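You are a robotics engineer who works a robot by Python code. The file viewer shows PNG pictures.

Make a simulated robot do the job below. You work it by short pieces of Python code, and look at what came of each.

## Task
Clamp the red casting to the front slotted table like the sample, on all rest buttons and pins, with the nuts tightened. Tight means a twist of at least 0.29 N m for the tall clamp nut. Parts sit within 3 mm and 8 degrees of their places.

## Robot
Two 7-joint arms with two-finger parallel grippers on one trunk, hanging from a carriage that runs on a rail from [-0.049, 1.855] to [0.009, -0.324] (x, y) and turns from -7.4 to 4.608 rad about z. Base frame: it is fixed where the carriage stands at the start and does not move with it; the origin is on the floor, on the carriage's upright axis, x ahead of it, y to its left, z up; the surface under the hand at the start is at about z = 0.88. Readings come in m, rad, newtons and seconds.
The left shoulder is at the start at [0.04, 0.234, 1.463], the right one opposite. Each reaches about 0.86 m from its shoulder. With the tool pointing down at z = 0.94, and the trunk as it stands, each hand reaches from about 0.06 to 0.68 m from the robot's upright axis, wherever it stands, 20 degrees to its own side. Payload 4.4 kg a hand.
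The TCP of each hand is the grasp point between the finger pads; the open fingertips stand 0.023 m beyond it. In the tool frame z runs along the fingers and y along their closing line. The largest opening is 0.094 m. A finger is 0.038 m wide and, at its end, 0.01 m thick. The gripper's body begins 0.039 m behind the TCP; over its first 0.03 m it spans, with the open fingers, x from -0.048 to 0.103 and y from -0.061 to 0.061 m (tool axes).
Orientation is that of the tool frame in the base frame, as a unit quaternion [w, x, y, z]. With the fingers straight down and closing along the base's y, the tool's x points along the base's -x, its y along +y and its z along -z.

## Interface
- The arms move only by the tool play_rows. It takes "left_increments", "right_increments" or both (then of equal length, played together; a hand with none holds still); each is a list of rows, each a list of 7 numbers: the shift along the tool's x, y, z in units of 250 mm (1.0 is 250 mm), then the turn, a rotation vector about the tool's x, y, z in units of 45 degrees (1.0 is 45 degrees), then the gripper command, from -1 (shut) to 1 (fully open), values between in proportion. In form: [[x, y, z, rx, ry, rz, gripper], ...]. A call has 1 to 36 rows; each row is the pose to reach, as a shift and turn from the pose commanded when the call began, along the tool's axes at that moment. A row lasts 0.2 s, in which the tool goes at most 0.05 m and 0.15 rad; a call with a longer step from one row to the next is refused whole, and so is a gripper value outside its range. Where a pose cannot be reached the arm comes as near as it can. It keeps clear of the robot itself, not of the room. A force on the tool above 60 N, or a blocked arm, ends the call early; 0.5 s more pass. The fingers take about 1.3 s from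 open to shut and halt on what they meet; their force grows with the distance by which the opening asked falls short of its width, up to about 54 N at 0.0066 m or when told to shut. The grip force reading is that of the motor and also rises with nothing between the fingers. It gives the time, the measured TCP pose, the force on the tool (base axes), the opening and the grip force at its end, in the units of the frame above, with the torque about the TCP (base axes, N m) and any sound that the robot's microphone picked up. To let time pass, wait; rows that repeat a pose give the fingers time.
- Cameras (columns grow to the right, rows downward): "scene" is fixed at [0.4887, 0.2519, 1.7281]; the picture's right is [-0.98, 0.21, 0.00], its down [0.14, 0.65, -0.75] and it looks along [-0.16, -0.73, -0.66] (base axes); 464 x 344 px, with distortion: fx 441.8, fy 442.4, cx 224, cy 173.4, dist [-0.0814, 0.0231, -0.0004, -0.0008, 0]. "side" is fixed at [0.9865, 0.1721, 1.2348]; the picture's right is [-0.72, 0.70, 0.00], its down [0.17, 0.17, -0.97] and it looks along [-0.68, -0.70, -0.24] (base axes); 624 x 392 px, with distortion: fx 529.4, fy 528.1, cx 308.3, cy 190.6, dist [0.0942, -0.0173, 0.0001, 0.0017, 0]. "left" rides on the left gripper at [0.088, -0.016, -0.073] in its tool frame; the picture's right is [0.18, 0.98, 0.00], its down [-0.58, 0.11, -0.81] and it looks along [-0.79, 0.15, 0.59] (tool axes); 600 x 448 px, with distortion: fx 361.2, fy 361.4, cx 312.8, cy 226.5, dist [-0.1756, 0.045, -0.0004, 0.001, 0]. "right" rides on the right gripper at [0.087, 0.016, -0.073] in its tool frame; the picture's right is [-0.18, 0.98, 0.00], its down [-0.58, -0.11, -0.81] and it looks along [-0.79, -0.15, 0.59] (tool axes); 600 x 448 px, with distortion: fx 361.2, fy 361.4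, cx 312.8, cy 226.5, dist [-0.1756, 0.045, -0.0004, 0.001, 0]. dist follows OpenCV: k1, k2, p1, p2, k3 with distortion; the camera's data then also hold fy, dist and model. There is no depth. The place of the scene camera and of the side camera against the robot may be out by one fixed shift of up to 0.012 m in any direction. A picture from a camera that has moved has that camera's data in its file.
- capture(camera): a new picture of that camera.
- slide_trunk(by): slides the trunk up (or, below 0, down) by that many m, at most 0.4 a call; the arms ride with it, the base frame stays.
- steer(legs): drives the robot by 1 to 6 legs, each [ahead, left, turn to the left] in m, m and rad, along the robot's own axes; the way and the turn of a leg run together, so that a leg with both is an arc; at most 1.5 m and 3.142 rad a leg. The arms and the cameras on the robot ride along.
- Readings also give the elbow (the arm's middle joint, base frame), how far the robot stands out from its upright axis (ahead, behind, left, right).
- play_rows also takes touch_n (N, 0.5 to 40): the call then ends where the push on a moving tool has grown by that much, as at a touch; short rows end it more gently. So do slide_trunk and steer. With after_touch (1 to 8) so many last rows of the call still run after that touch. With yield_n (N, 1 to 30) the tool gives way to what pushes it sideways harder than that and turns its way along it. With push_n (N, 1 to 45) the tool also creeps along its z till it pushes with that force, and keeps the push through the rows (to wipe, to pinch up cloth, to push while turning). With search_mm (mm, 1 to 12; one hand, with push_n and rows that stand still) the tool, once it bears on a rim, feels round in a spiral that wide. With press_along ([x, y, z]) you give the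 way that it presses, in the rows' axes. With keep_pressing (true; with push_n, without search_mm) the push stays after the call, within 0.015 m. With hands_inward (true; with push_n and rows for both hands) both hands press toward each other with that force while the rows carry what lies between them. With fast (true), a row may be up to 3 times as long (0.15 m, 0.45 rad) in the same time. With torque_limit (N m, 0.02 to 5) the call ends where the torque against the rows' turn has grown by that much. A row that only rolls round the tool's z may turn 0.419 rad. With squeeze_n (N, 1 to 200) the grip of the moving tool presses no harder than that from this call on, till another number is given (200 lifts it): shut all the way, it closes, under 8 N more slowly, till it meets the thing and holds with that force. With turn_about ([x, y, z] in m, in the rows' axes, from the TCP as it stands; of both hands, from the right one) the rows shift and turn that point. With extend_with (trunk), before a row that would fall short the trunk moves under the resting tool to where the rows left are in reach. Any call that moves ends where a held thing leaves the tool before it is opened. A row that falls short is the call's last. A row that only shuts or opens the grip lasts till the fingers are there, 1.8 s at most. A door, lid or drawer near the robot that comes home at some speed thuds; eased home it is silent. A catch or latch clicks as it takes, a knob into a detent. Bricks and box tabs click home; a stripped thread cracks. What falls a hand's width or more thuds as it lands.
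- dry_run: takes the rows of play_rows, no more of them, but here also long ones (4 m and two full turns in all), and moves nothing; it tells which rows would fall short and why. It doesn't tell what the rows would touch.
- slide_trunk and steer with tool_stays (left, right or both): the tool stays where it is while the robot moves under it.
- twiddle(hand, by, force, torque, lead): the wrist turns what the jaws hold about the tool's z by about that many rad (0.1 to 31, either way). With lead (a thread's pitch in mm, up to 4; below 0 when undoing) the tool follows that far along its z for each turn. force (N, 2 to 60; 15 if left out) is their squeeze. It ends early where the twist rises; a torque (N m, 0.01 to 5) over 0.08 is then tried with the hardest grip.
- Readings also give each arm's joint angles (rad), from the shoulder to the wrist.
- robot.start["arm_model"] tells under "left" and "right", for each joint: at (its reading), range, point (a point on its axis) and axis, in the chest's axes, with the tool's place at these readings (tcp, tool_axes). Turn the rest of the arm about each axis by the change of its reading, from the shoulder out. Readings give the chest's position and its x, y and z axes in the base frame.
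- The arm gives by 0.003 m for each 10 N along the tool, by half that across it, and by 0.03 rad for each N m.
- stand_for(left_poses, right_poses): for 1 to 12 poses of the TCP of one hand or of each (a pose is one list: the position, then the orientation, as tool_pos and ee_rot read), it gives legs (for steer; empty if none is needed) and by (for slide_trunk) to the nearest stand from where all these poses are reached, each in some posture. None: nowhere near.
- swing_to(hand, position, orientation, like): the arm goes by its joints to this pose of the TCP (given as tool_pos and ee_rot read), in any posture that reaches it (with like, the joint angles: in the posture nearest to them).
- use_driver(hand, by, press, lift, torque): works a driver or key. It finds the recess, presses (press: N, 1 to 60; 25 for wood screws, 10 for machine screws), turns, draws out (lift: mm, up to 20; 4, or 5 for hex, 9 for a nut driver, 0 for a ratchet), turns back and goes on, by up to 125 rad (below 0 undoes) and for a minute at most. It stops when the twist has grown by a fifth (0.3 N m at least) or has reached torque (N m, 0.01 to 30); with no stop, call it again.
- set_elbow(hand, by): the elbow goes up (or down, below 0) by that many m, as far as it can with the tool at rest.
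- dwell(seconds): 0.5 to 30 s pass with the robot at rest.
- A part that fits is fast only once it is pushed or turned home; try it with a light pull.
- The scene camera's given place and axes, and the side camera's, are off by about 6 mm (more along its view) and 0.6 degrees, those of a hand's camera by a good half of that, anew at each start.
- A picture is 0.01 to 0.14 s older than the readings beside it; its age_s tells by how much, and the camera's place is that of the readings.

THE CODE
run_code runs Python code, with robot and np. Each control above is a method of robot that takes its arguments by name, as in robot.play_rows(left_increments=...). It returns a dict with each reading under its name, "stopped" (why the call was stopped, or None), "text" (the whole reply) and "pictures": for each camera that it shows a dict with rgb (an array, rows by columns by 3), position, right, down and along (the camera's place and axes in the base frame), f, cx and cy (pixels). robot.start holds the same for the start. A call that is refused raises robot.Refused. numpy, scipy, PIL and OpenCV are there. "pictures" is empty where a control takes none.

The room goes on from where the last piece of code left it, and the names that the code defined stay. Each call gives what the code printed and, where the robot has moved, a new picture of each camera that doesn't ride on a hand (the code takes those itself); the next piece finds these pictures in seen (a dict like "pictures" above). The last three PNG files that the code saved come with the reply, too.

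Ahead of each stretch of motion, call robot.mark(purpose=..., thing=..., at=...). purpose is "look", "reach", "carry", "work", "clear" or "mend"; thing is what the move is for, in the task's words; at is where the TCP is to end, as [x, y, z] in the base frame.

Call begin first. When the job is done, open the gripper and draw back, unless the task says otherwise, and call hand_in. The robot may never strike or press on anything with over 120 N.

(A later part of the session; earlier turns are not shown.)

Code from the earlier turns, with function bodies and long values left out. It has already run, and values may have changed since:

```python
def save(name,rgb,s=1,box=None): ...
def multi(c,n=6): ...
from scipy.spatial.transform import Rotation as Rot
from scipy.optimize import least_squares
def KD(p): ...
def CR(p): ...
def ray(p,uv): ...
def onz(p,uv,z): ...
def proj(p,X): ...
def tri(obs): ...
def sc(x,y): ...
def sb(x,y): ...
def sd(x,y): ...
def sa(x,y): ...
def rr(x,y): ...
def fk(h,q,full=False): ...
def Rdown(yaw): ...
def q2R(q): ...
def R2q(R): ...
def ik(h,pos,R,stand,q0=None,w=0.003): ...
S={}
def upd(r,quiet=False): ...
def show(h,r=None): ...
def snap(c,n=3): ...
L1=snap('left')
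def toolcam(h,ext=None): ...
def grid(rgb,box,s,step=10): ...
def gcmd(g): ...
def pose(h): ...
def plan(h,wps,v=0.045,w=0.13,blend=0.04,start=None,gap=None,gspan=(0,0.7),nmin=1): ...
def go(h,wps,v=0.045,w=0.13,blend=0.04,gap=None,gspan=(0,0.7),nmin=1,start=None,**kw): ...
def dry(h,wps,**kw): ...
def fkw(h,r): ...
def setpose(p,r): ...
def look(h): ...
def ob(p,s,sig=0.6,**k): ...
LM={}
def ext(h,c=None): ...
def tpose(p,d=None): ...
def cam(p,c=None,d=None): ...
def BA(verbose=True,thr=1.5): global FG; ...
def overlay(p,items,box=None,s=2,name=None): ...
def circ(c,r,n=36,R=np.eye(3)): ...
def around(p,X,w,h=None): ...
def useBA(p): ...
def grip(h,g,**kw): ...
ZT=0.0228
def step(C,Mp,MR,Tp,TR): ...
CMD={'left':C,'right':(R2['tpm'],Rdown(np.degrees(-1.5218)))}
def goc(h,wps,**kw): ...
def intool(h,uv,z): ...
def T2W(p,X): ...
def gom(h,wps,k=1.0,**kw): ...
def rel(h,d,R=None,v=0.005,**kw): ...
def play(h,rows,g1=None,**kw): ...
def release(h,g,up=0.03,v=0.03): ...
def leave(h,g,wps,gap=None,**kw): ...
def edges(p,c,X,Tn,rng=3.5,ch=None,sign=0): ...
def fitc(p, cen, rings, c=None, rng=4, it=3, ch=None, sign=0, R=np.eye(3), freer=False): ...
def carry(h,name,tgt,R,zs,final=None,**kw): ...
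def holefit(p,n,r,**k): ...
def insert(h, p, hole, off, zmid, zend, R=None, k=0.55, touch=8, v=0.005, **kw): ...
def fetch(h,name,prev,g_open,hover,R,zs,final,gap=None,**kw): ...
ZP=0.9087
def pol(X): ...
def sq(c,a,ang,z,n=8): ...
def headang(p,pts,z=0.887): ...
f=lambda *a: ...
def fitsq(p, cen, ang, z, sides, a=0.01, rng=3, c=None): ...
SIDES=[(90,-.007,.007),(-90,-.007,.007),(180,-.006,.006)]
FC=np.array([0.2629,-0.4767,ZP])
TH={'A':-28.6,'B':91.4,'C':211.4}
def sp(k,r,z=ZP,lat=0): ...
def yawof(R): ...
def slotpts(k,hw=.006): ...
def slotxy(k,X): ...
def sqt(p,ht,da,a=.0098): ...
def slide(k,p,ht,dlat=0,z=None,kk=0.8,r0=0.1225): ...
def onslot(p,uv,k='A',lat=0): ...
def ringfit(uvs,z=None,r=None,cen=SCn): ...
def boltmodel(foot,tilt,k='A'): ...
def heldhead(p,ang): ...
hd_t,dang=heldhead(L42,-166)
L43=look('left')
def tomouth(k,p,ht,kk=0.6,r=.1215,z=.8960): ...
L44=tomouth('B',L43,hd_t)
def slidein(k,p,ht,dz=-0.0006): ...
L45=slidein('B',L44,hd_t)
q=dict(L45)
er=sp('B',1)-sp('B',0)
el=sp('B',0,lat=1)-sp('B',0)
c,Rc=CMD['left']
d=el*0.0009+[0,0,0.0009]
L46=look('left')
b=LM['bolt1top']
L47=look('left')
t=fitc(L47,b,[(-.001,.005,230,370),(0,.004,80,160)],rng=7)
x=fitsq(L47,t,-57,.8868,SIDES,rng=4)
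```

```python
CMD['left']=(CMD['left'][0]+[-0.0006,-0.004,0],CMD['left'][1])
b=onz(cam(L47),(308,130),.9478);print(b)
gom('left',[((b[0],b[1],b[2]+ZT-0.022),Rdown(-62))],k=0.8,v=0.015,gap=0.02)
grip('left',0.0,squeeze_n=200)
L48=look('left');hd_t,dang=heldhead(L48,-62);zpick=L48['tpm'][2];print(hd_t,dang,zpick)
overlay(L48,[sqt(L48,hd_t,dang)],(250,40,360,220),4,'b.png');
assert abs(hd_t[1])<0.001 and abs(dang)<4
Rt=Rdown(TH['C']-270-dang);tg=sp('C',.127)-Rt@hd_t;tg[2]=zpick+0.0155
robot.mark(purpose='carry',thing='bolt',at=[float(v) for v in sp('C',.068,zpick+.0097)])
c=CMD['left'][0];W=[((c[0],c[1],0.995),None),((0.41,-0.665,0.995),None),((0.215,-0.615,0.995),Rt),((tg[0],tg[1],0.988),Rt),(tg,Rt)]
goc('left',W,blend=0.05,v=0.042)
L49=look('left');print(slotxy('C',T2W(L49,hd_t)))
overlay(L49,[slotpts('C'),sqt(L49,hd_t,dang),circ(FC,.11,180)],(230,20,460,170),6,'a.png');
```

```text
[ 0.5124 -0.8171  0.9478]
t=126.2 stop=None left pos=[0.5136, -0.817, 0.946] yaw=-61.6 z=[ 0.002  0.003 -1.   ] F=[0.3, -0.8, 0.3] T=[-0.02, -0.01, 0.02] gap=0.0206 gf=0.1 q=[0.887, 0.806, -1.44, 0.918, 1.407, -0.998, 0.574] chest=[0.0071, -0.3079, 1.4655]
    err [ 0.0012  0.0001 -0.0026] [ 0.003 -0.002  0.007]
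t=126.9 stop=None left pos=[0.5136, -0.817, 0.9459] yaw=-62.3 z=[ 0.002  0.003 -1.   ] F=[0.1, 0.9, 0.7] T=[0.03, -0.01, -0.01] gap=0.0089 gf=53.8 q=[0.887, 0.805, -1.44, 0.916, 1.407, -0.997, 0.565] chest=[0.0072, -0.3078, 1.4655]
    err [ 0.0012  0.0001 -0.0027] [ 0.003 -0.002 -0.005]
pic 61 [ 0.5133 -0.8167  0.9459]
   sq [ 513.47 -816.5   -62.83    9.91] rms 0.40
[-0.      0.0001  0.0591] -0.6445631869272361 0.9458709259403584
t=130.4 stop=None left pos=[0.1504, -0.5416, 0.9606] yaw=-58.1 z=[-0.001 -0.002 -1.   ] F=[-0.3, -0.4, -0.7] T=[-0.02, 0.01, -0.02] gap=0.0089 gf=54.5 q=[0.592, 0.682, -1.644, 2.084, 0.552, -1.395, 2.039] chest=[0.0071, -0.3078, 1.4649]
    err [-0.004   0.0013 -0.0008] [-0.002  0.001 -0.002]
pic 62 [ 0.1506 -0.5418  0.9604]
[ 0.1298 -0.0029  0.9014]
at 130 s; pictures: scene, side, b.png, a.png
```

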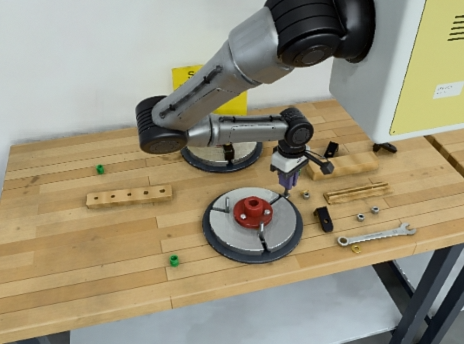

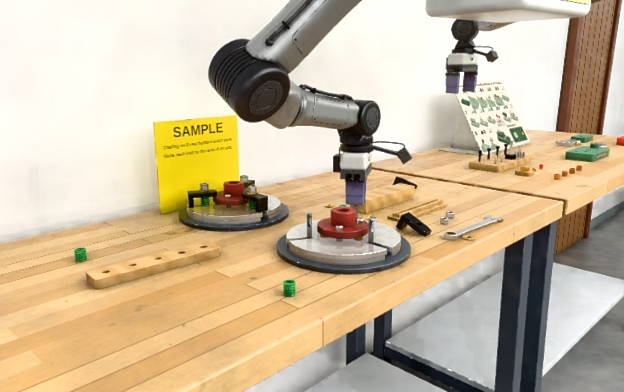

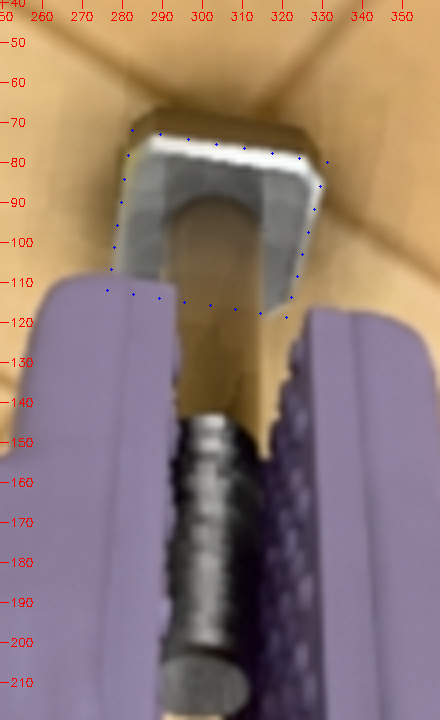

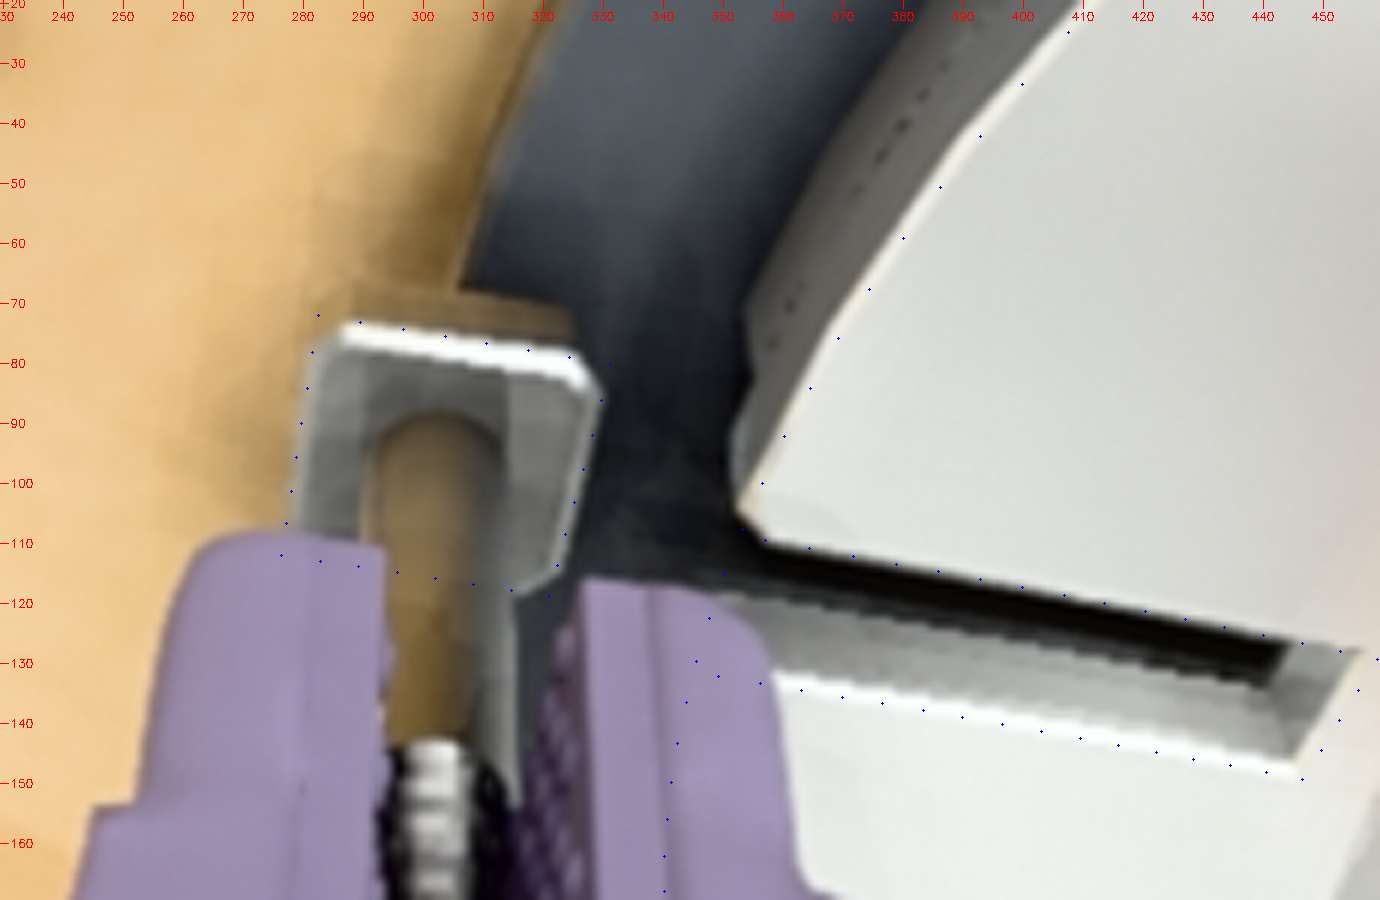

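```python
L50=tomouth('C',L49,hd_t,kk=0.6,r=.1225,z=.8975)
overlay(L50,[slotpts('C'),sqt(L50,hd_t,dang),circ(FC,.11,180)],(250,40,460,160),6,'a.png');
```

```text
t=131.6 stop=None left pos=[0.1596, -0.5425, 0.9565] yaw=-58.1 z=[-0.004 -0.003 -1.   ] F=[0.1, 1.1, 1.8] T=[0.02, 0.0, 0.03] gap=0.0089 gf=53.8 q=[0.586, 0.703, -1.644, 2.079, 0.548, -1.37, 2.025] chest=[0.0072, -0.3078, 1.4649]
    err [-0.0011 -0.0014 -0.0006] [-0.003  0.004 -0.002]
pic 63 [ 0.1597 -0.5421  0.9566]
[0.1224 0.0021 0.8975]
at 132 s; pictures: scene, side, a.png
```

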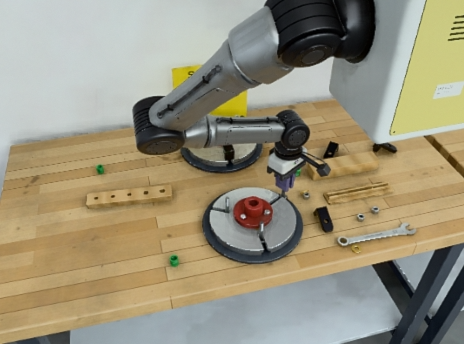

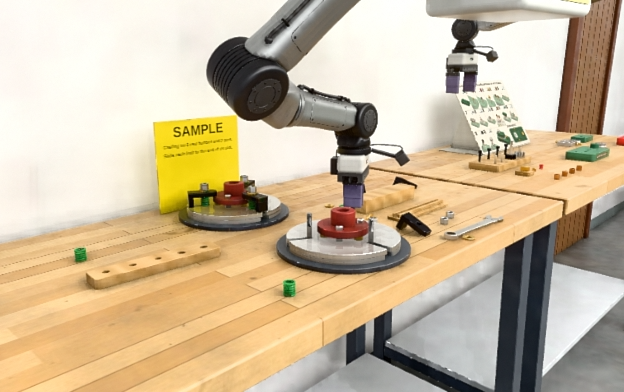

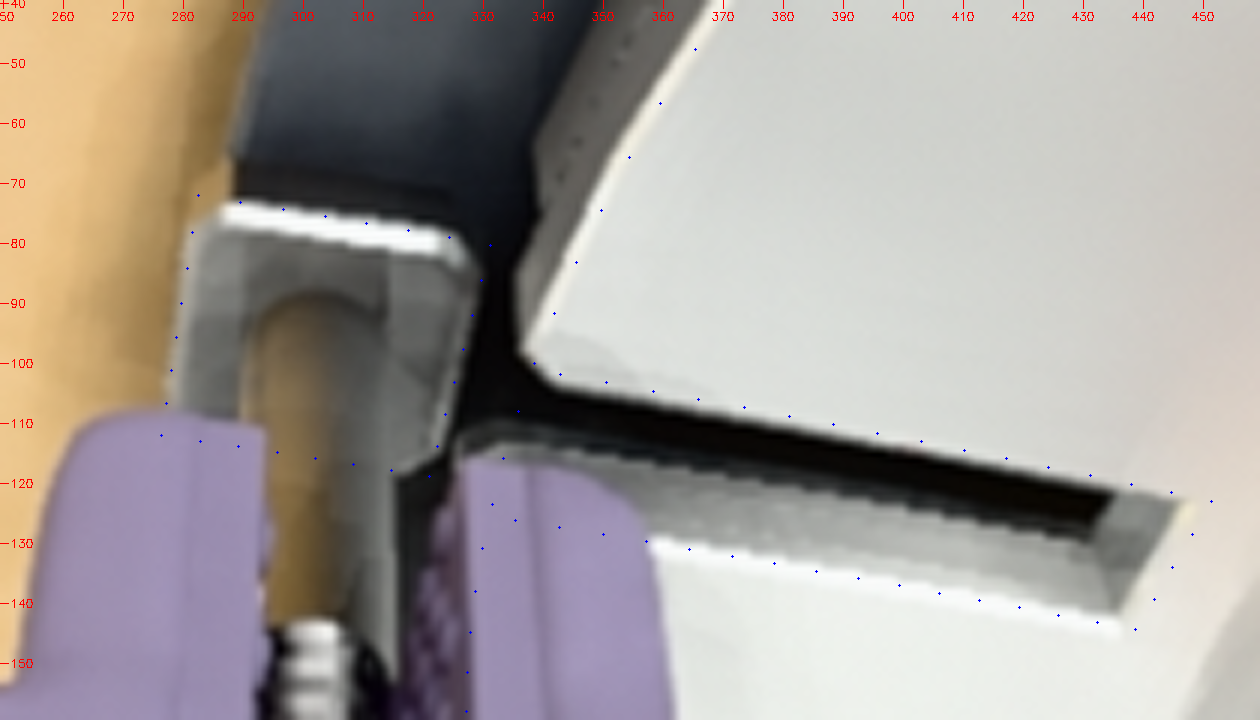

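```python
er=sp('C',1)-sp('C',0);el=sp('C',0,lat=1)-sp('C',0);c,Rc=CMD['left'];d=-el*0.0016+[0,0,0.0005]
robot.mark(purpose='work',thing='bolt',at=[float(v) for v in sp('C',.068,c[2])])
goc('left',[(c+d-er*0.001,None),(c+d-er*0.061,None)],v=0.004,blend=0.001,touch_n=7)
L51=look('left');print(slotxy('C',T2W(L51,hd_t)))
overlay(L51,[slotpts('C'),sqt(L51,hd_t,dang)],(200,40,420,220),5,'a.png');
```

```text
t=135.7 stop=stopped in row 18 (left hand): the force on the tool changed by as much as was asked; the commanded pose now lies on the row's line, as far along as the tool got left pos=[0.2065, -0.5097, 0.9572] yaw=-57.9 z=[-0.016 -0.012 -1.   ] F=[-2.2, -1.9, -0.2] T=[-0.18, 0.17, -0.03] gap=0.0089 gf=53.6 q=[0.527, 0.852, -1.656, 2.161, 0.468, -1.293, 2.014] chest=[0.0069, -0.3081, 1.4649]
    err [-0.0007  0.0011 -0.0004] [-0.012  0.016  0.001]
pic 64 [ 0.2057 -0.5102  0.9568]
[ 0.0674 -0.001   0.8978]
at 136 s; pictures: scene, side, a.png
```

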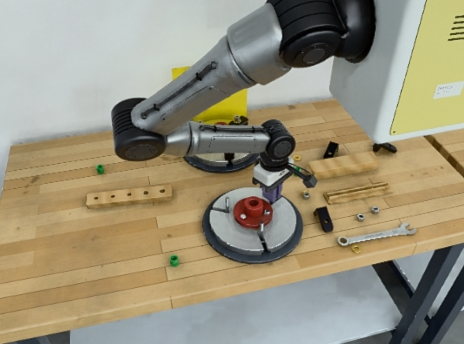

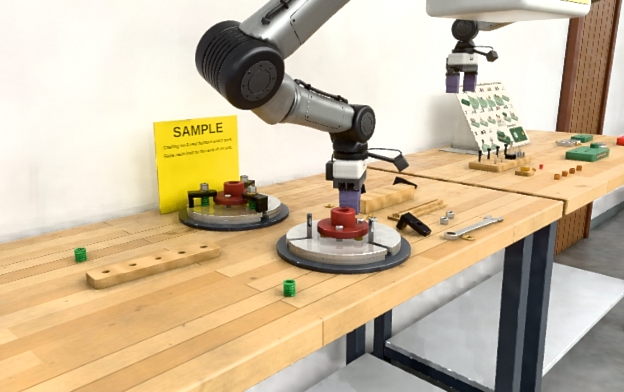

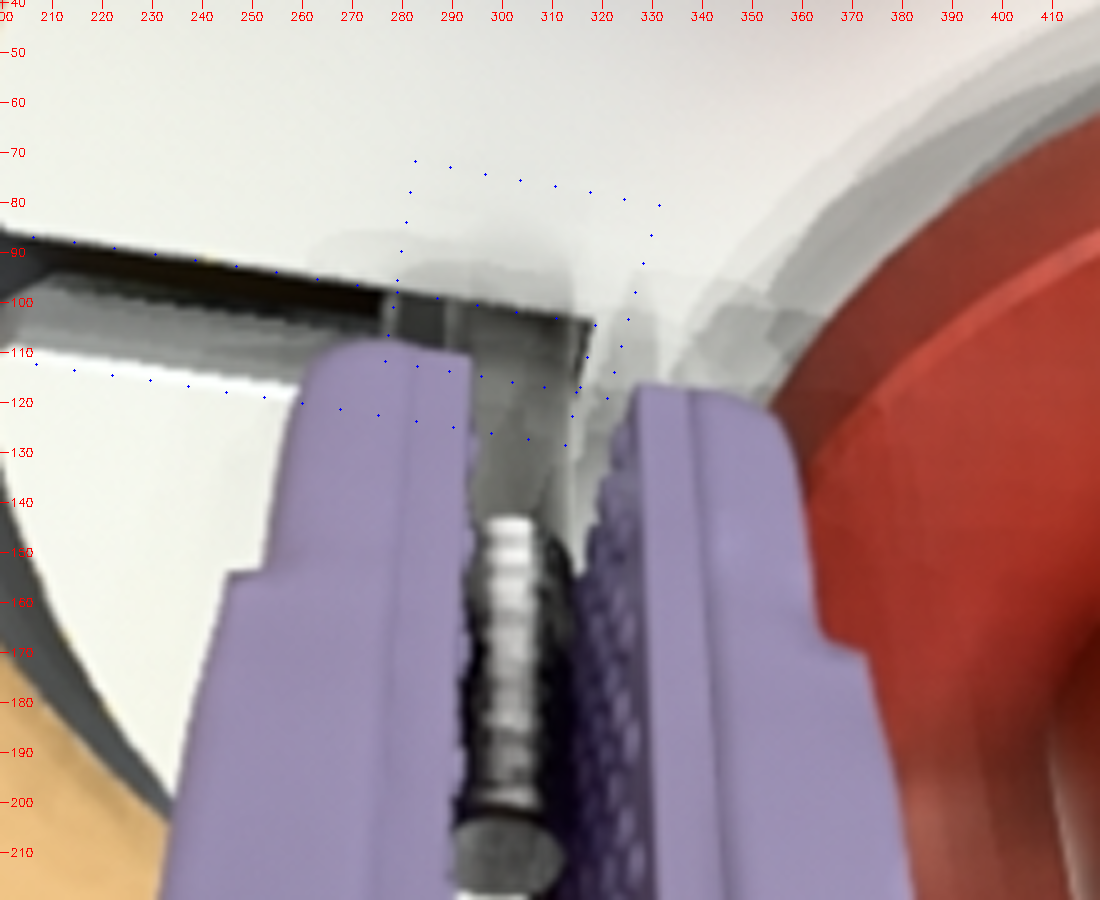

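```python
print([onz(cam(L1),(np.array(u)+.5)/2-.5,.908) for u in[(680,243),(667,310),(305,200)]],onz(cam(L1),(340,108),.88))
b=LM['spr3'];print(b);Rt=Rdown(-100);off=np.array([0.004,0,0]);h=b-Rt@off
fetch('left','spring','bolt',0.018,(h[0],h[1],0.94),Rt,1.0,(h[0],h[1],0.913),gap=0.032,blend=0.02)
L52=look('left')
overlay(L52,[circ(b,.009),circ(b,.006),circ([b[0],b[1],.88],.009)],(150,30,420,230),4,'a.png');
```

```text
[array([ 0.0493, -0.5984,  0.908 ]), array([ 0.056 , -0.6484,  0.908 ]), array([-0.1544, -0.6118,  0.908 ])] [ 0.0517 -0.6004  0.88  ]
[ 0.0861 -0.6386  0.8995]
t=136.5 stop=None left pos=[0.2064, -0.5087, 0.9567] yaw=-57.9 z=[-0.002  0.001 -1.   ] F=[-0.1, -1.1, -0.3] T=[-0.02, 0.0, 0.02] gap=0.0177 gf=0.1 q=[0.529, 0.848, -1.656, 2.155, 0.482, -1.306, 2.011] chest=[0.0071, -0.3079, 1.4649]
    err [-0.0008  0.0021 -0.0009] [0.001 0.002 0.001]
t=139.5 stop=None left pos=[0.0881, -0.6445, 0.9387] yaw=-100.1 z=[ 0.006 -0.    -1.   ] F=[0.5, 0.1, -0.6] T=[0.01, 0.03, -0.03] gap=0.0318 gf=0.0 q=[0.801, 0.436, -1.716, 1.737, 0.77, -1.285, 1.251] chest=[0.0081, -0.3082, 1.464]
    err [ 0.0027 -0.002  -0.0013] [-0.    -0.006 -0.002]
pic 65 [ 0.0875 -0.6448  0.9388]
at 140 s; pictures: scene, side, a.png
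```

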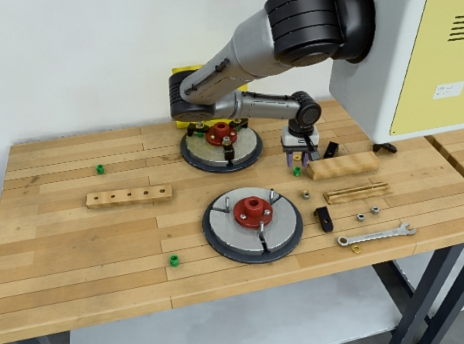

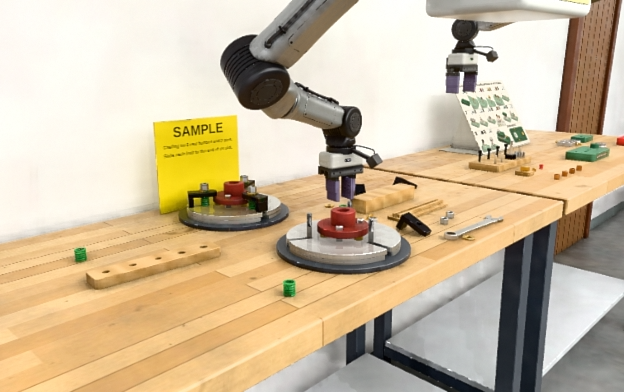

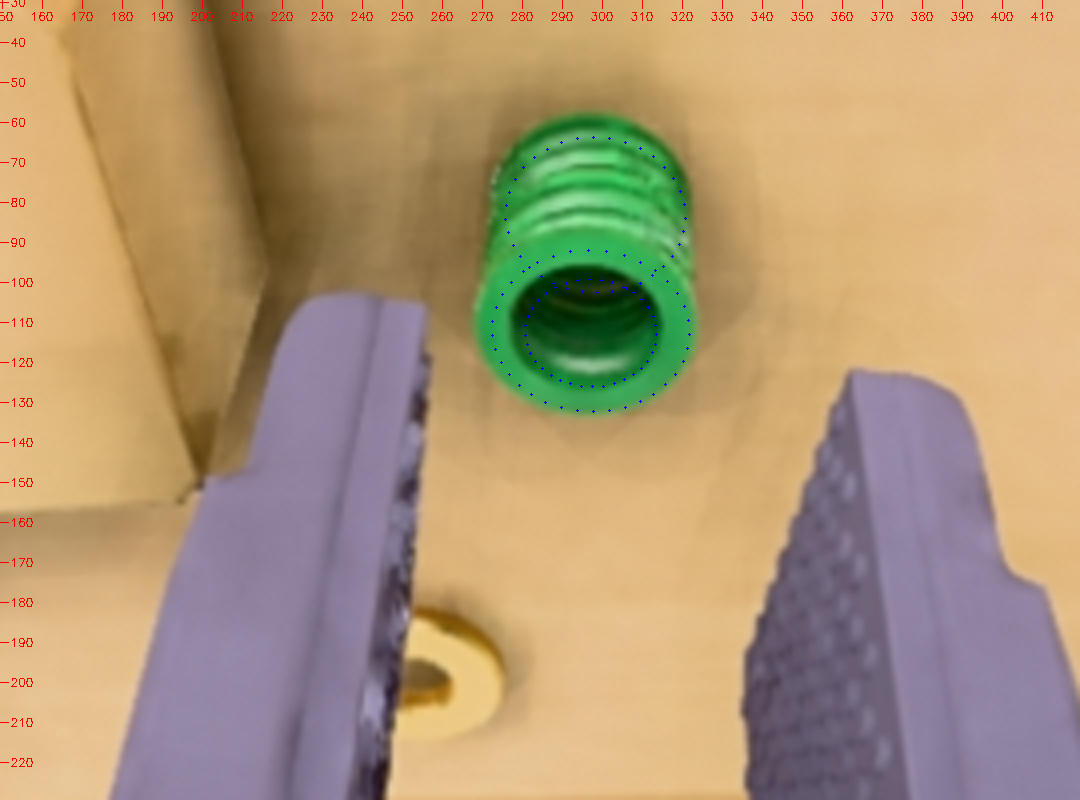

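```python
cb=onz(cam(L52),(216,96),.88);print(cb)
zs=np.linspace(.89,.93,81);print(zs[np.argmin([np.linalg.norm(proj(cam(L52),[cb[0],cb[1],z])-(199,149)) for z in zs])])
ob(L52,1,.5,spr3=(296.0,111.0));BA(False);useBA(L52);b=LM['spr3'];print(b)
foot=fitc(L52,[b[0],b[1],.881],[(0,.01,30,130)],rng=5)
SPT=[(0,.0068,0,359)]
def sprfit(p,b,**k): return fitc(p,b,SPT,ch=[0,1,0],sign=-1,**k)
x=sprfit(L52,b,freer=True)
print('gap to block',(b-cb)[:2]@[.991,.133])
```

```text
[ 0.0517 -0.6435  0.88  ]
0.913
FG [0.001  0.0186 0.0228] chi 107.3 205
[ 0.0859 -0.6381  0.8993]
   fit [ 0.0869 -0.6381  0.881 ] dr 0.00 rms 0.75 uv [299.8  83.8]
   fit [ 0.0858 -0.6384  0.8993] dr 0.16 rms 0.07 uv [296.  111.9]
gap to block 0.03454224598740941
at 140 s; pictures: none, as the robot has not moved
```

```python
Rt=Rdown(-88);h=x-Rt@off
gom('left',[((h[0],h[1],0.928),Rt),((h[0],h[1],0.9118),Rt)],k=0.6,v=0.012,gap=0.029,gspan=(0,.3))
grip('left',0.0,squeeze_n=15)
L53=look('left');tp,tR=tpose(L53);x=sprfit(L53,tp+tR@[0.004,0,tp[2]-0.8995],rng=6);st=tR.T@(x-tp);print(st)
overlay(L53,[circ(x,.007)],(230,90,370,220),4,'b.png');
assert 0.016<S['left_finger_gap']<0.022
BZ=0.9575
Rt=Rdown(TH['C']-360);bc=sp('C',.068,BZ);tg=bc-Rt@st;tg[2]=BZ+st[2]+0.0195+0.016
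carry('left','spring',tg,Rt,tg[2]+0.006,final=(tg[0],tg[1],0.941),blend=0.03)
L54=look('left')
overlay(L54,[circ(bc,.004),T2W(L54,circ(st,.007)),slotpts('C')],(200,0,420,200),5,'a.png');
```

```text
t=140.8 stop=None left pos=[0.0855, -0.6411, 0.9126] yaw=-88.1 z=[ 0.004  0.001 -1.   ] F=[0.5, 0.5, -0.4] T=[0.01, 0.0, 0.0] gap=0.0286 gf=0.0 q=[0.731, 0.414, -1.682, 1.658, 0.724, -1.258, 1.417] chest=[0.0077, -0.3068, 1.4649]
    err [ 0.0009 -0.0001  0.0002] [ 0.001 -0.004 -0.001]
t=142.2 stop=None left pos=[0.0856, -0.6411, 0.9126] yaw=-88.1 z=[ 0.004  0.001 -1.   ] F=[0.5, 0.1, 0.2] T=[0.03, -0.01, 0.0] gap=0.0191 gf=10.8 q=[0.731, 0.414, -1.682, 1.658, 0.724, -1.258, 1.417] chest=[0.0078, -0.3068, 1.4649]
    err [ 0.001  -0.0001  0.0002] [ 0.001 -0.004 -0.001]
pic 66 [ 0.0858 -0.6408  0.9123]
   fit [ 0.0858 -0.6382  0.8995] dr 0.00 rms 0.84 uv [301.9 171.8]
[0.0026 0.0001 0.0128]
t=145.3 stop=None left pos=[0.1998, -0.5134, 1.0044] yaw=-148.6 z=[-0.004 -0.001 -1.   ] F=[-0.1, -0.2, -0.4] T=[0.01, -0.01, -0.02] gap=0.0191 gf=10.4 q=[0.929, 0.806, -2.039, 2.295, 0.571, -1.279, 0.691] chest=[0.0076, -0.307, 1.4633]
    err [-0.0028  0.     -0.0014] [-0.001  0.004  0.001]
pic 67 [ 0.2005 -0.5132  1.0041]
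at 145 s; pictures: scene, side, b.png, a.png
```

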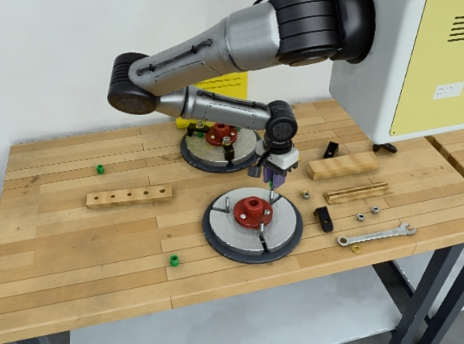

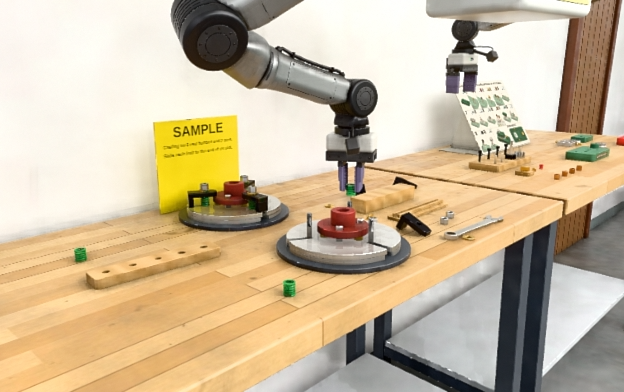

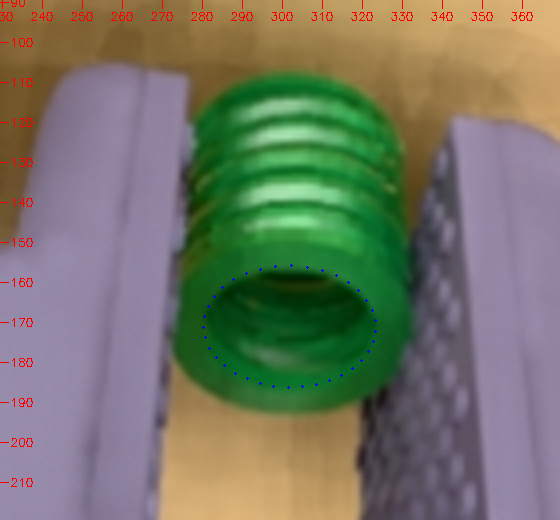

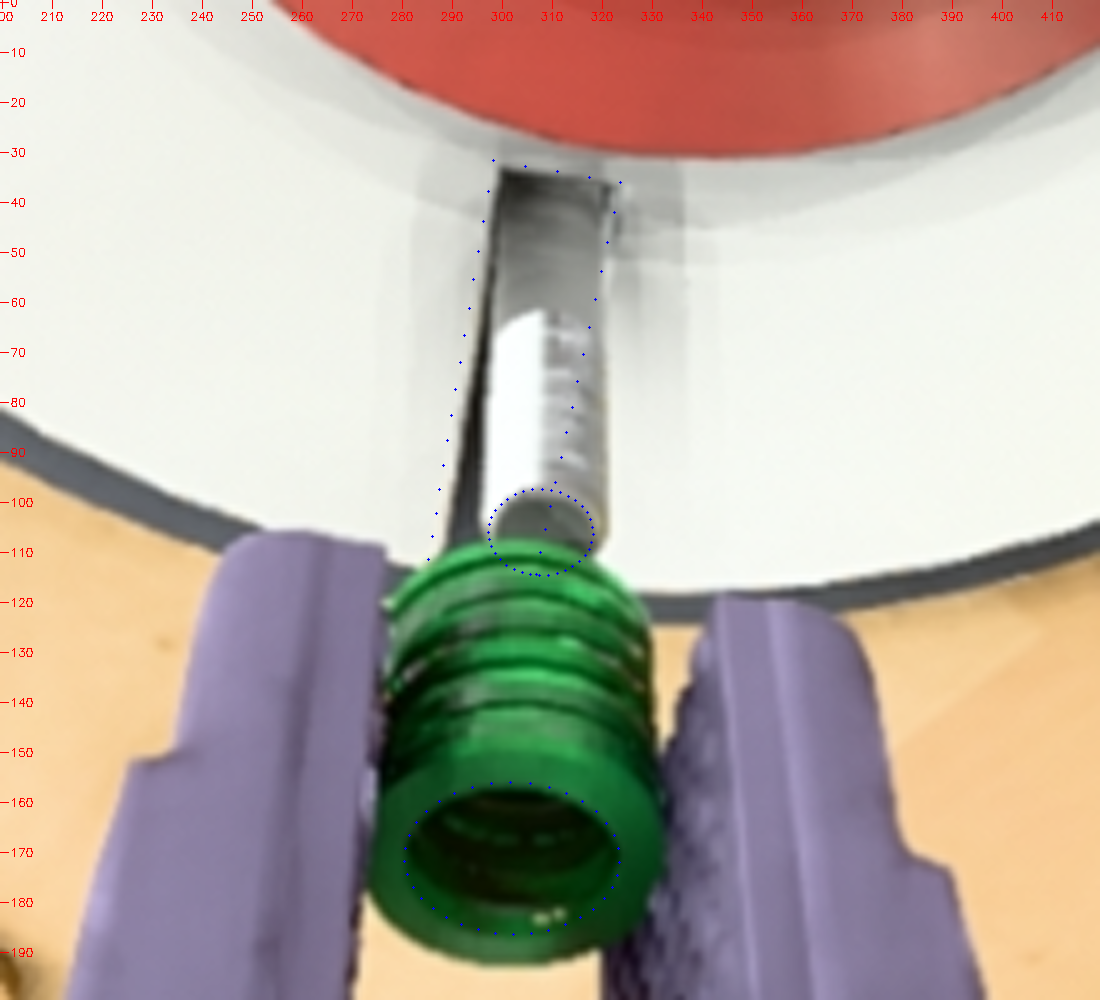

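```python
bt_=onz(cam(L54),(308.2,107.0),BZ);print(slotxy('C',bt_))
insert('left',L54,bt_,st+[0,0,0.0195],0.993,0.938,k=0.6,touch=4,v=0.006)
L55=look('left')
overlay(L55,[circ(bt_,.004),T2W(L55,circ(st,.007)),slotpts('C')],(200,30,420,260),4,'a.png');
```

```text
[0.0683 0.0003 0.9575]
t=146.9 stop=stopped in row 6 (left hand): the force on the tool changed by as much as was asked; the commanded pose now lies on the row's line, as far along as the tool got left pos=[0.2028, -0.5123, 0.99] yaw=-148.5 z=[-0.002 -0.001 -1.   ] F=[-0.4, 0.1, -0.4] T=[0.0, 0.01, -0.01] gap=0.0191 gf=10.2 q=[0.904, 0.803, -2.04, 2.253, 0.555, -1.25, 0.681] chest=[0.0076, -0.307, 1.4632]
    err [-0.001   0.0017  0.    ] [-0.001  0.002  0.001]
pic 68 [ 0.2032 -0.5119  0.9893]
at 147 s; pictures: scene, side, a.png
```

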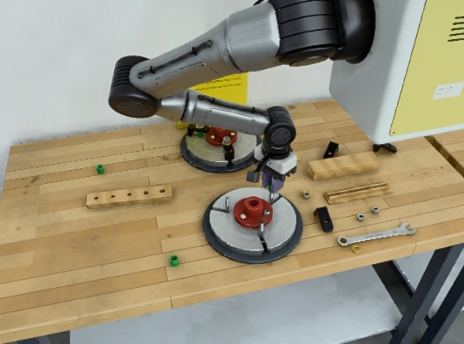

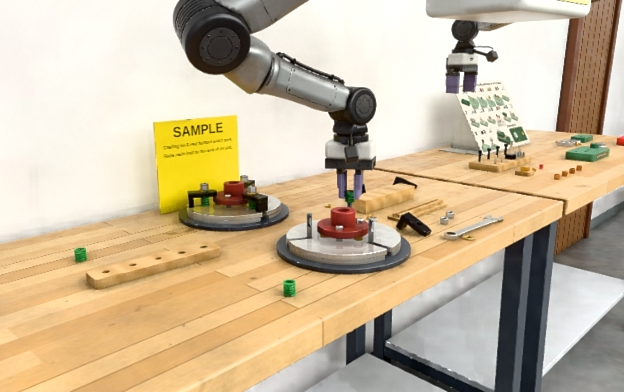

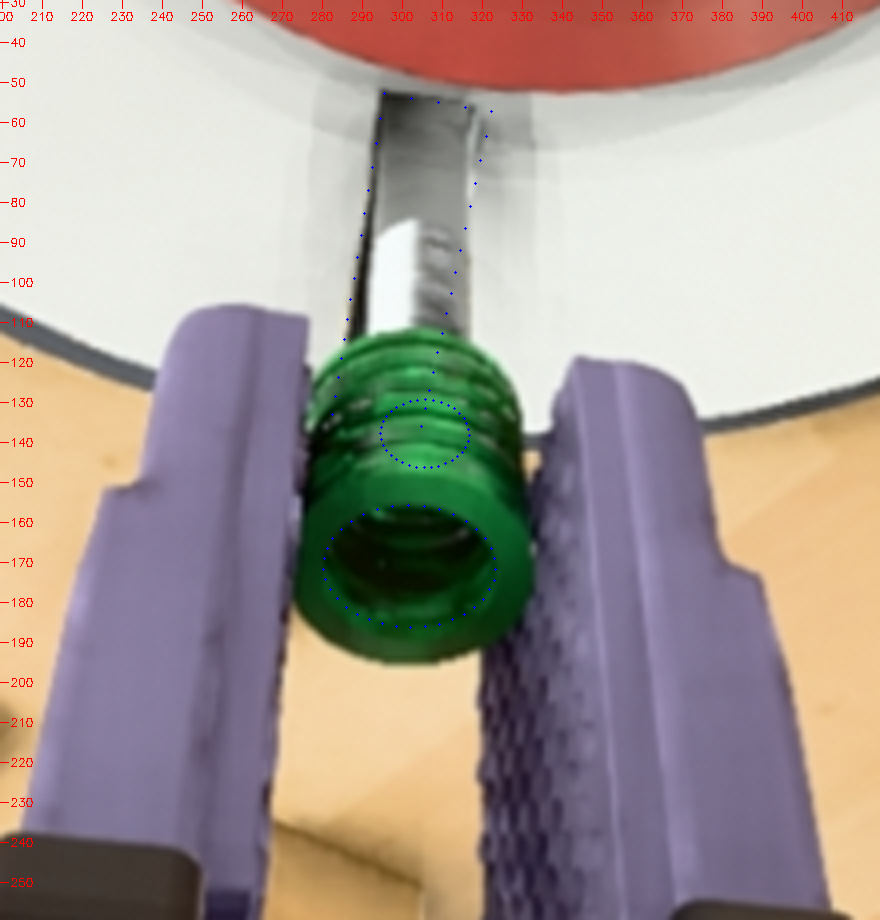

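```python
TC=toolcam('left',ext('left'))
def tfit(p,x0,rings,rng=3,prior=(1,1,1.0,20,3),show=None,box=(250,90,350,215)):
    # part in the tool frame: x=[x,y,z mm, tilt about y deg, tilt about x deg]; rings (dz along the part, r, a0, a1)
    A=[np.radians(np.linspace(a,b,max(4,int(abs(b-a)/8)))) for _,_,a,b in rings];c=toolcam(p['cam'],ext(p['cam']))
    X0=np.vstack([np.c_[r*np.cos(a),r*np.sin(a),0*a+dz] for (dz,r,_,_),a in zip(rings,A)]);T0=np.vstack([np.c_[-np.sin(a),np.cos(a),0*a] for a in A])
    RR=lambda x:Rot.from_euler('yx',x[3:5],degrees=True).as_matrix();x=np.array(x0,float)
    for k in range(4):
        e,n,w=edges(p,c,X0@RR(x).T+x[:3]/1e3,T0@RR(x).T,max(1.5,rng/(k+1)));w=np.clip(w/np.median(w),.1,1)
        s=least_squares(lambda x:np.r_[w*((proj(c,X0@RR(x).T+x[:3]/1e3)-e)*n).sum(1),(x-x0)/np.array(prior)*.5],x,loss='soft_l1',f_scale=.4);x=s.x
    print('   tfit',x.round(2),'rms %.2f'%np.sqrt(np.mean(s.fun**2)))
    if show: overlay(p,[T2W(p,X0@RR(x).T+x[:3]/1e3)],box,7,show)
    return x,RR(x)
SR=[(0,.007,-80,80),(0,.007,120,240),(0,.0099,125,235),(.0205,.0097,-50,50)]
x0,_=tfit(L54,[2.6,.1,12.8,0,0],SR,show='b.png')
x1,Rs=tfit(L55,[3.2,.1,12.2,-7,0],SR,show='a.png')
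print('bottom',x1[:3]/1e3+Rs@[0,0,.0205],'before',x0[:3]/1e3+_@[0,0,.0205])
for p,uv in((L54,[(299.3,33),(321.8,36.3)]),(L55,[(294.8,52),(319,55.5)])): print([slotxy('C',onz(cam(p),u,ZP)) for u in uv])
tp,tR=tpose(L55);print(tR.T@(bt_-tp))
```

```text
tfit [ 2.31  0.05 12.71 -0.01  0.02] rms 0.46
   tfit [ 3.89 -0.13 10.85 -5.34 -0.93] rms 0.33
bottom [0.002  0.0002 0.0313] before [0.0023 0.     0.0332]
[array([ 0.0623, -0.0054,  0.9087]), array([0.062 , 0.0052, 0.9087])]
[array([ 0.0613, -0.0064,  0.9087]), array([0.0611, 0.0043, 0.9087])]
[0.001  0.0014 0.0318]
at 147 s; pictures: b.png, a.png
```

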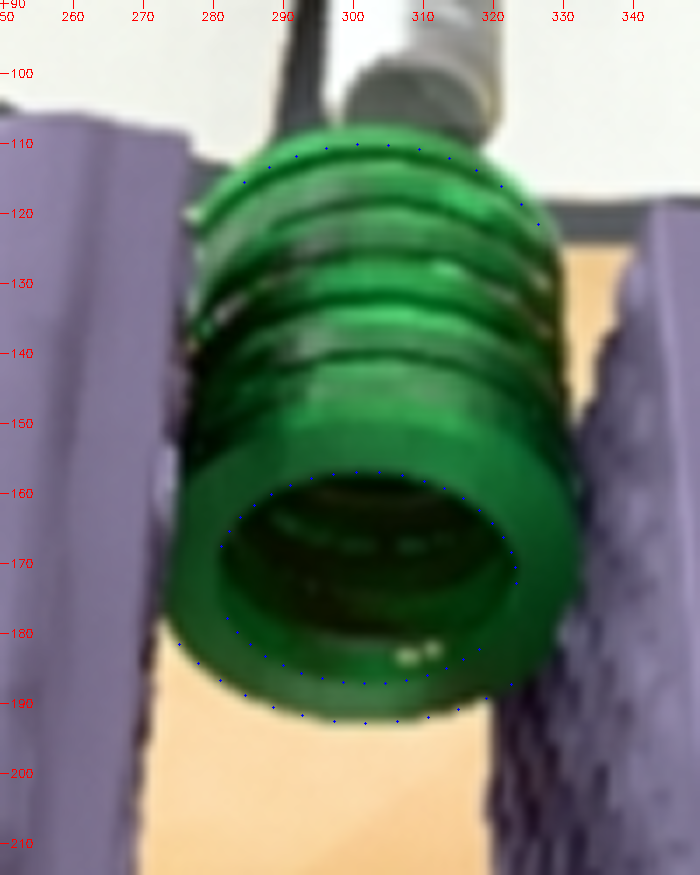

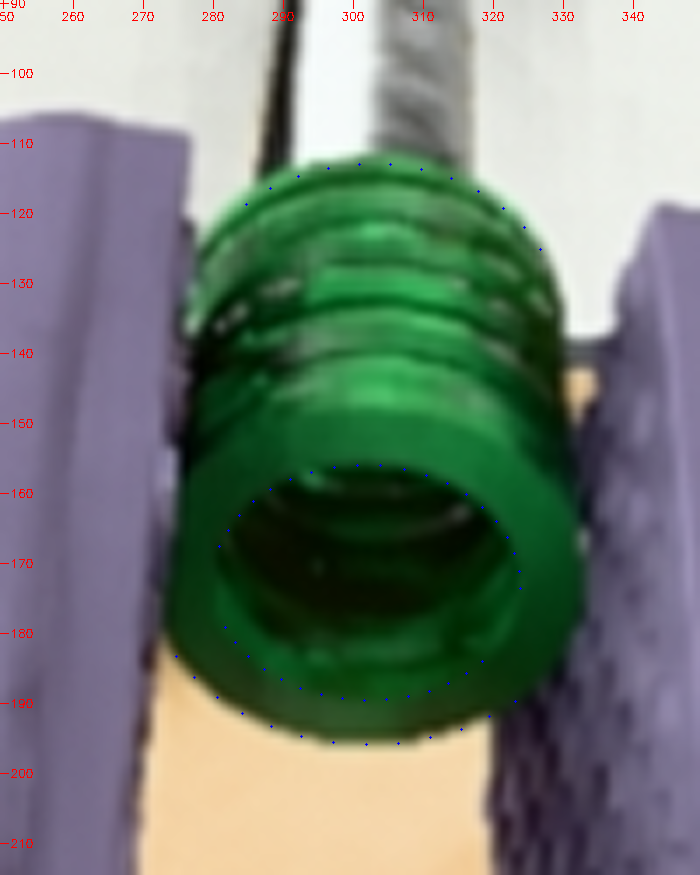

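```python
c,Rc=CMD['left'];d=Rc@[-0.0005,0.0002,0]
goc('left',[(c+d+[0,0,-0.004],None),(c+d+[0,0,-0.053],None)],v=0.004,blend=0.001,touch_n=5)
L56=look('left')
overlay(L56,[circ(bt_,.004),slotpts('C')],(200,30,420,260),4,'a.png');
```

```text
t=150.7 stop=stopped in row 16 (left hand): the force on the tool changed by as much as was asked; the commanded pose now lies on the row's line, as far along as the tool got left pos=[0.2023, -0.5145, 0.9402] yaw=-148.5 z=[-0.004 -0.001 -1.   ] F=[-0.3, 0.5, -0.1] T=[0.01, -0.01, -0.02] gap=0.0191 gf=10.7 q=[0.831, 0.757, -2.04, 2.103, 0.51, -1.161, 0.658] chest=[0.0075, -0.307, 1.4632]
    err [-0.0012 -0.0001  0.    ] [-0.001  0.004  0.001]
pic 69 [ 0.2024 -0.5139  0.9404]
at 151 s; pictures: scene, side, a.png
```

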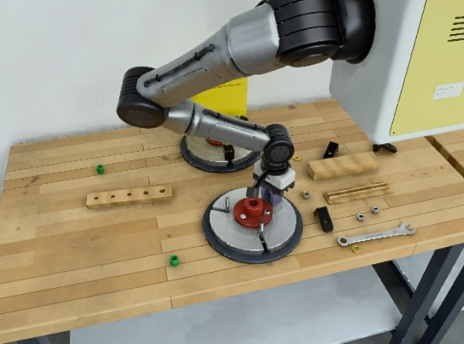

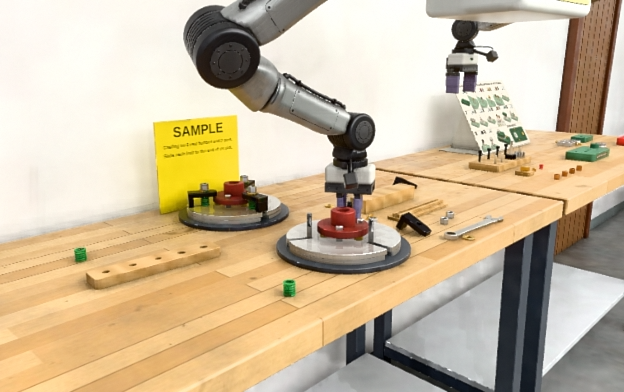

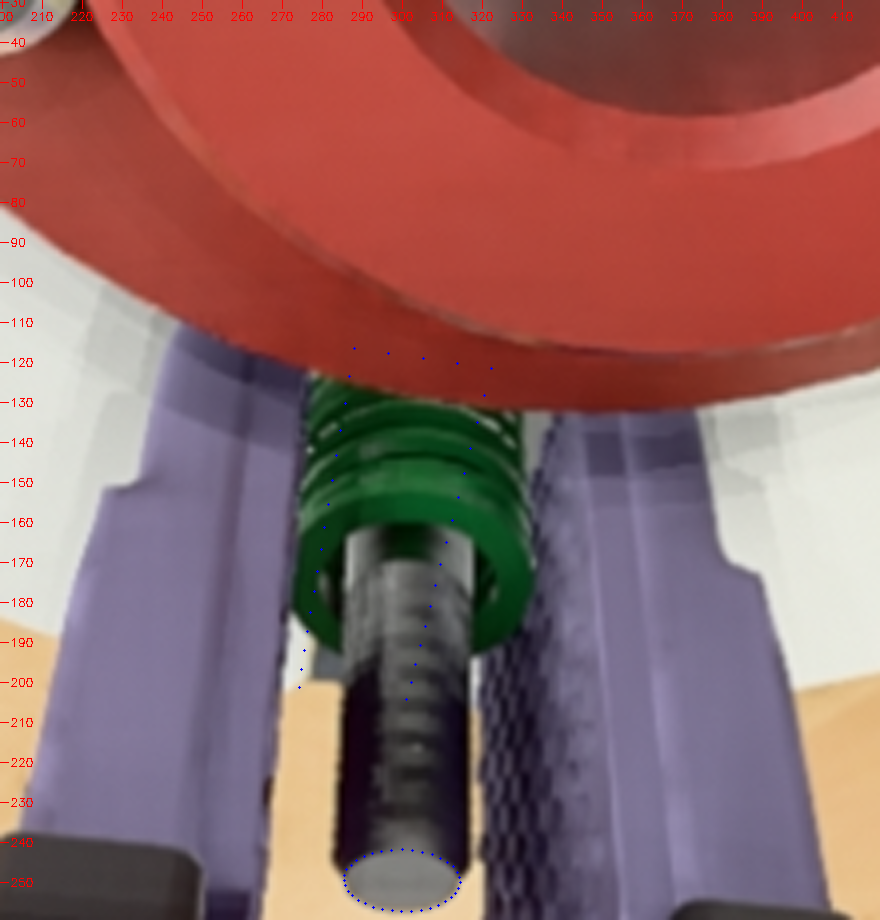

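```python
BT3={'C':bt_}
b=LM['spr1'];print(b);Rt=Rdown(-60);off=np.array([-0.004,0,0]);h=b-Rt@off
c=CMD['left'][0]
dry('left',[((c[0],c[1],1.005),None),((h[0],h[1],0.995),Rt),((h[0],h[1],0.94),Rt),((h[0],h[1],0.912),Rt)],start=CMD['left'],blend=.02)
print(ik('left',(h[0],h[1],0.912),Rt,(0.0076,-0.307,-1.522,1.463),q0=[.9,.87,-1.45,1.04,1.39,-1.05,.7],w=.0005))
```

```text
[ 0.6449 -0.7744  0.9011]
18 every row is in reach
(array([ 0.8266,  0.6411, -1.2124,  0.1798,  1.5961, -0.9713, -0.1025]), np.float64(0.0036833232244136292))
at 151 s; pictures: scene, side
```

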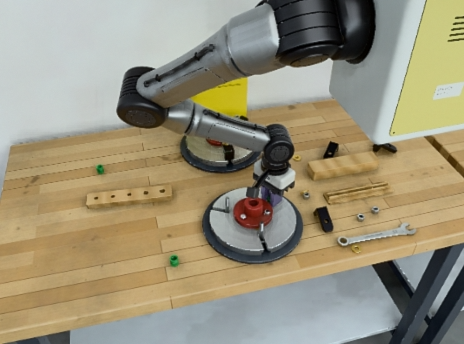

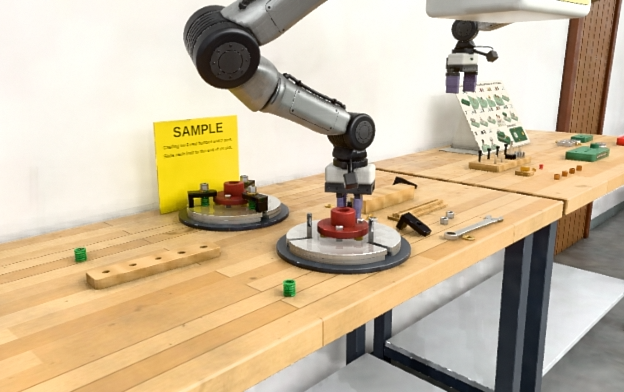

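```python
fetch('left','spring','spring',0.028,(h[0],h[1],0.942),Rt,1.003,(h[0],h[1],0.912),gap=0.032,blend=0.018)
L57=look('left');x=sprfit(L57,[b[0],b[1],0.9005],rng=8)
overlay(L57,[circ(x,.007),circ([x[0],x[1],.88],.01)],(220,30,390,170),5,'a.png');
```

```text
t=151.5 stop=None left pos=[0.2024, -0.5145, 0.9402] yaw=-148.5 z=[-0.002 -0.001 -1.   ] F=[0.4, -0.1, -0.9] T=[-0.01, 0.0, 0.01] gap=0.028 gf=0.1 q=[0.831, 0.757, -2.04, 2.103, 0.51, -1.161, 0.658] chest=[0.0076, -0.307, 1.4633]
    err [-0.0011 -0.0001  0.    ] [-0.001  0.002  0.001]
t=155.4 stop=None left pos=[0.6379, -0.771, 0.9415] yaw=-59.8 z=[-0.001 -0.002 -1.   ] F=[-0.3, -0.2, -0.1] T=[0.03, -0.01, -0.03] gap=0.0309 gf=0.2 q=[0.908, 0.846, -1.607, 0.592, 1.799, -0.913, 0.152] chest=[0.0076, -0.3069, 1.4638]
    err [-0.005  -0.0001 -0.0005] [-0.002  0.001  0.003]
pic 70 [ 0.6377 -0.7703  0.9407]
   fit [ 0.6464 -0.7772  0.9005] dr 0.00 rms 0.23 uv [307.9 146.7]
at 155 s; pictures: scene, side, a.png
```

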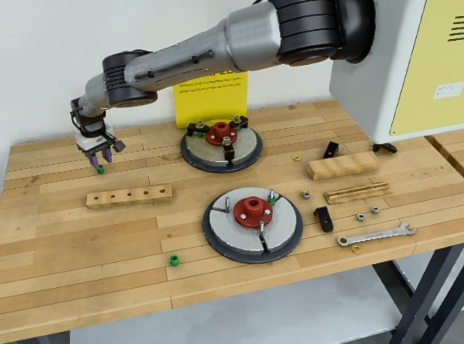

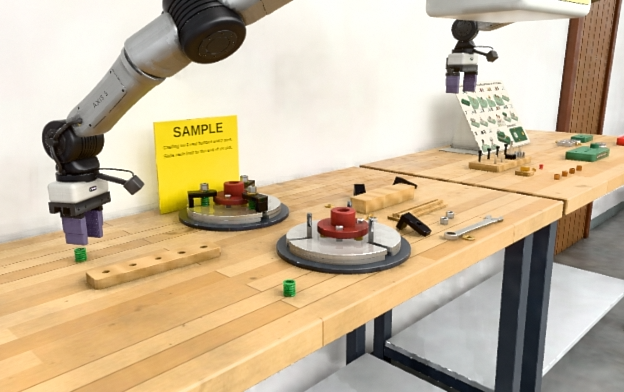

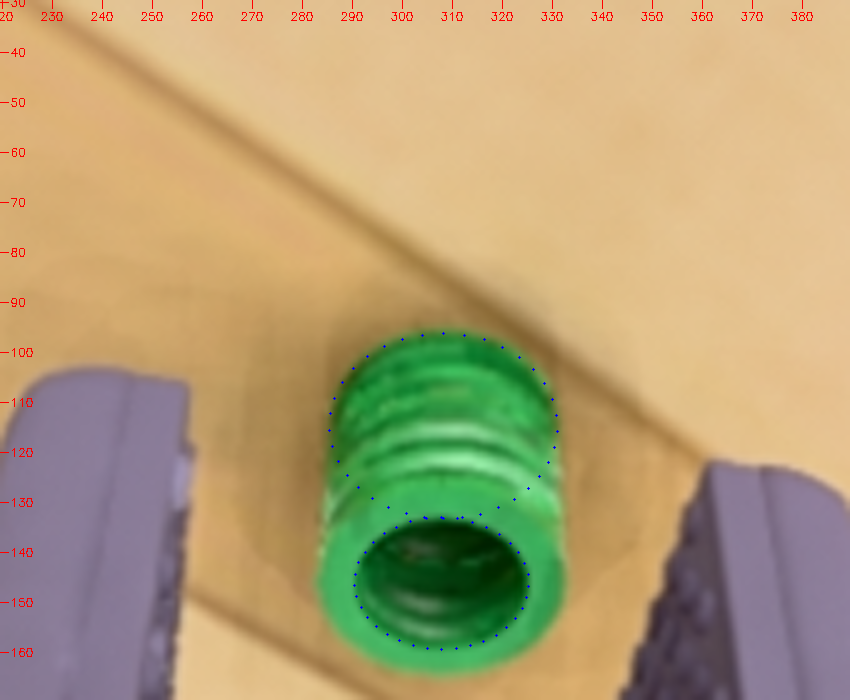

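```python
off=np.array([-0.005,0,0]);h=x-Rt@off
gom('left',[((h[0],h[1],0.929),Rt),((h[0],h[1],0.9125),Rt)],k=0.6,v=0.012,gap=0.03,gspan=(0,.3))
q=look('left');tp,tR=tpose(q);xs=sprfit(q,x,rng=6);print(tR.T@(xs-tp))
assert abs((tR.T@(xs-tp))[1])<0.004 and tp[2]<0.917
grip('left',0.0,squeeze_n=25)
L58=look('left');tp,tR=tpose(L58);d=tR.T@(xs-tp)
SR=[(0,.007,-80,80),(0,.007,120,240),(0,.0099,125,235),(.0205,.01,-50,50)]
xx,Rs=tfit(L58,[d[0]*1e3,0,d[2]*1e3,0,0],SR,show='a.png',prior=(2,1,.5,1,1),box=(250,100,350,225))
```

```text
t=156.9 stop=None left pos=[0.6432, -0.7711, 0.9206] yaw=-59.8 z=[-0.004 -0.002 -1.   ] F=[0.4, 0.2, -0.4] T=[-0.04, -0.02, 0.03] gap=0.0309 gf=0.0 q=[0.88, 0.686, -1.632, 0.248, 1.974, -0.941, -0.077] chest=[0.0074, -0.307, 1.4635]
    err [-0.0038  0.0021  0.0073] [-0.002  0.004  0.003]
    ['left hand out of reach, approached as far as the arm can: row 4 (row 4: the arm is stretched; short by 0.006 m and 0.0 rad)']
pic 71 [ 0.6438 -0.7701  0.9208]
   fit [ 0.6462 -0.7761  0.9005] dr 0.00 rms 0.28 uv [295.8 174.1]
[-0.0064 -0.0008  0.0203]
Traceback (most recent call last):
  File "code73", line 5, in <module>
    assert abs((tR.T@(xs-tp))[1])<0.004 and tp[2]<0.917
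           ^^^^^^^^^^^^^^^^^^^^^^^^^^^^^^^^^^^^^^^^^^^^
AssertionError
at 157 s; pictures: scene, side
```

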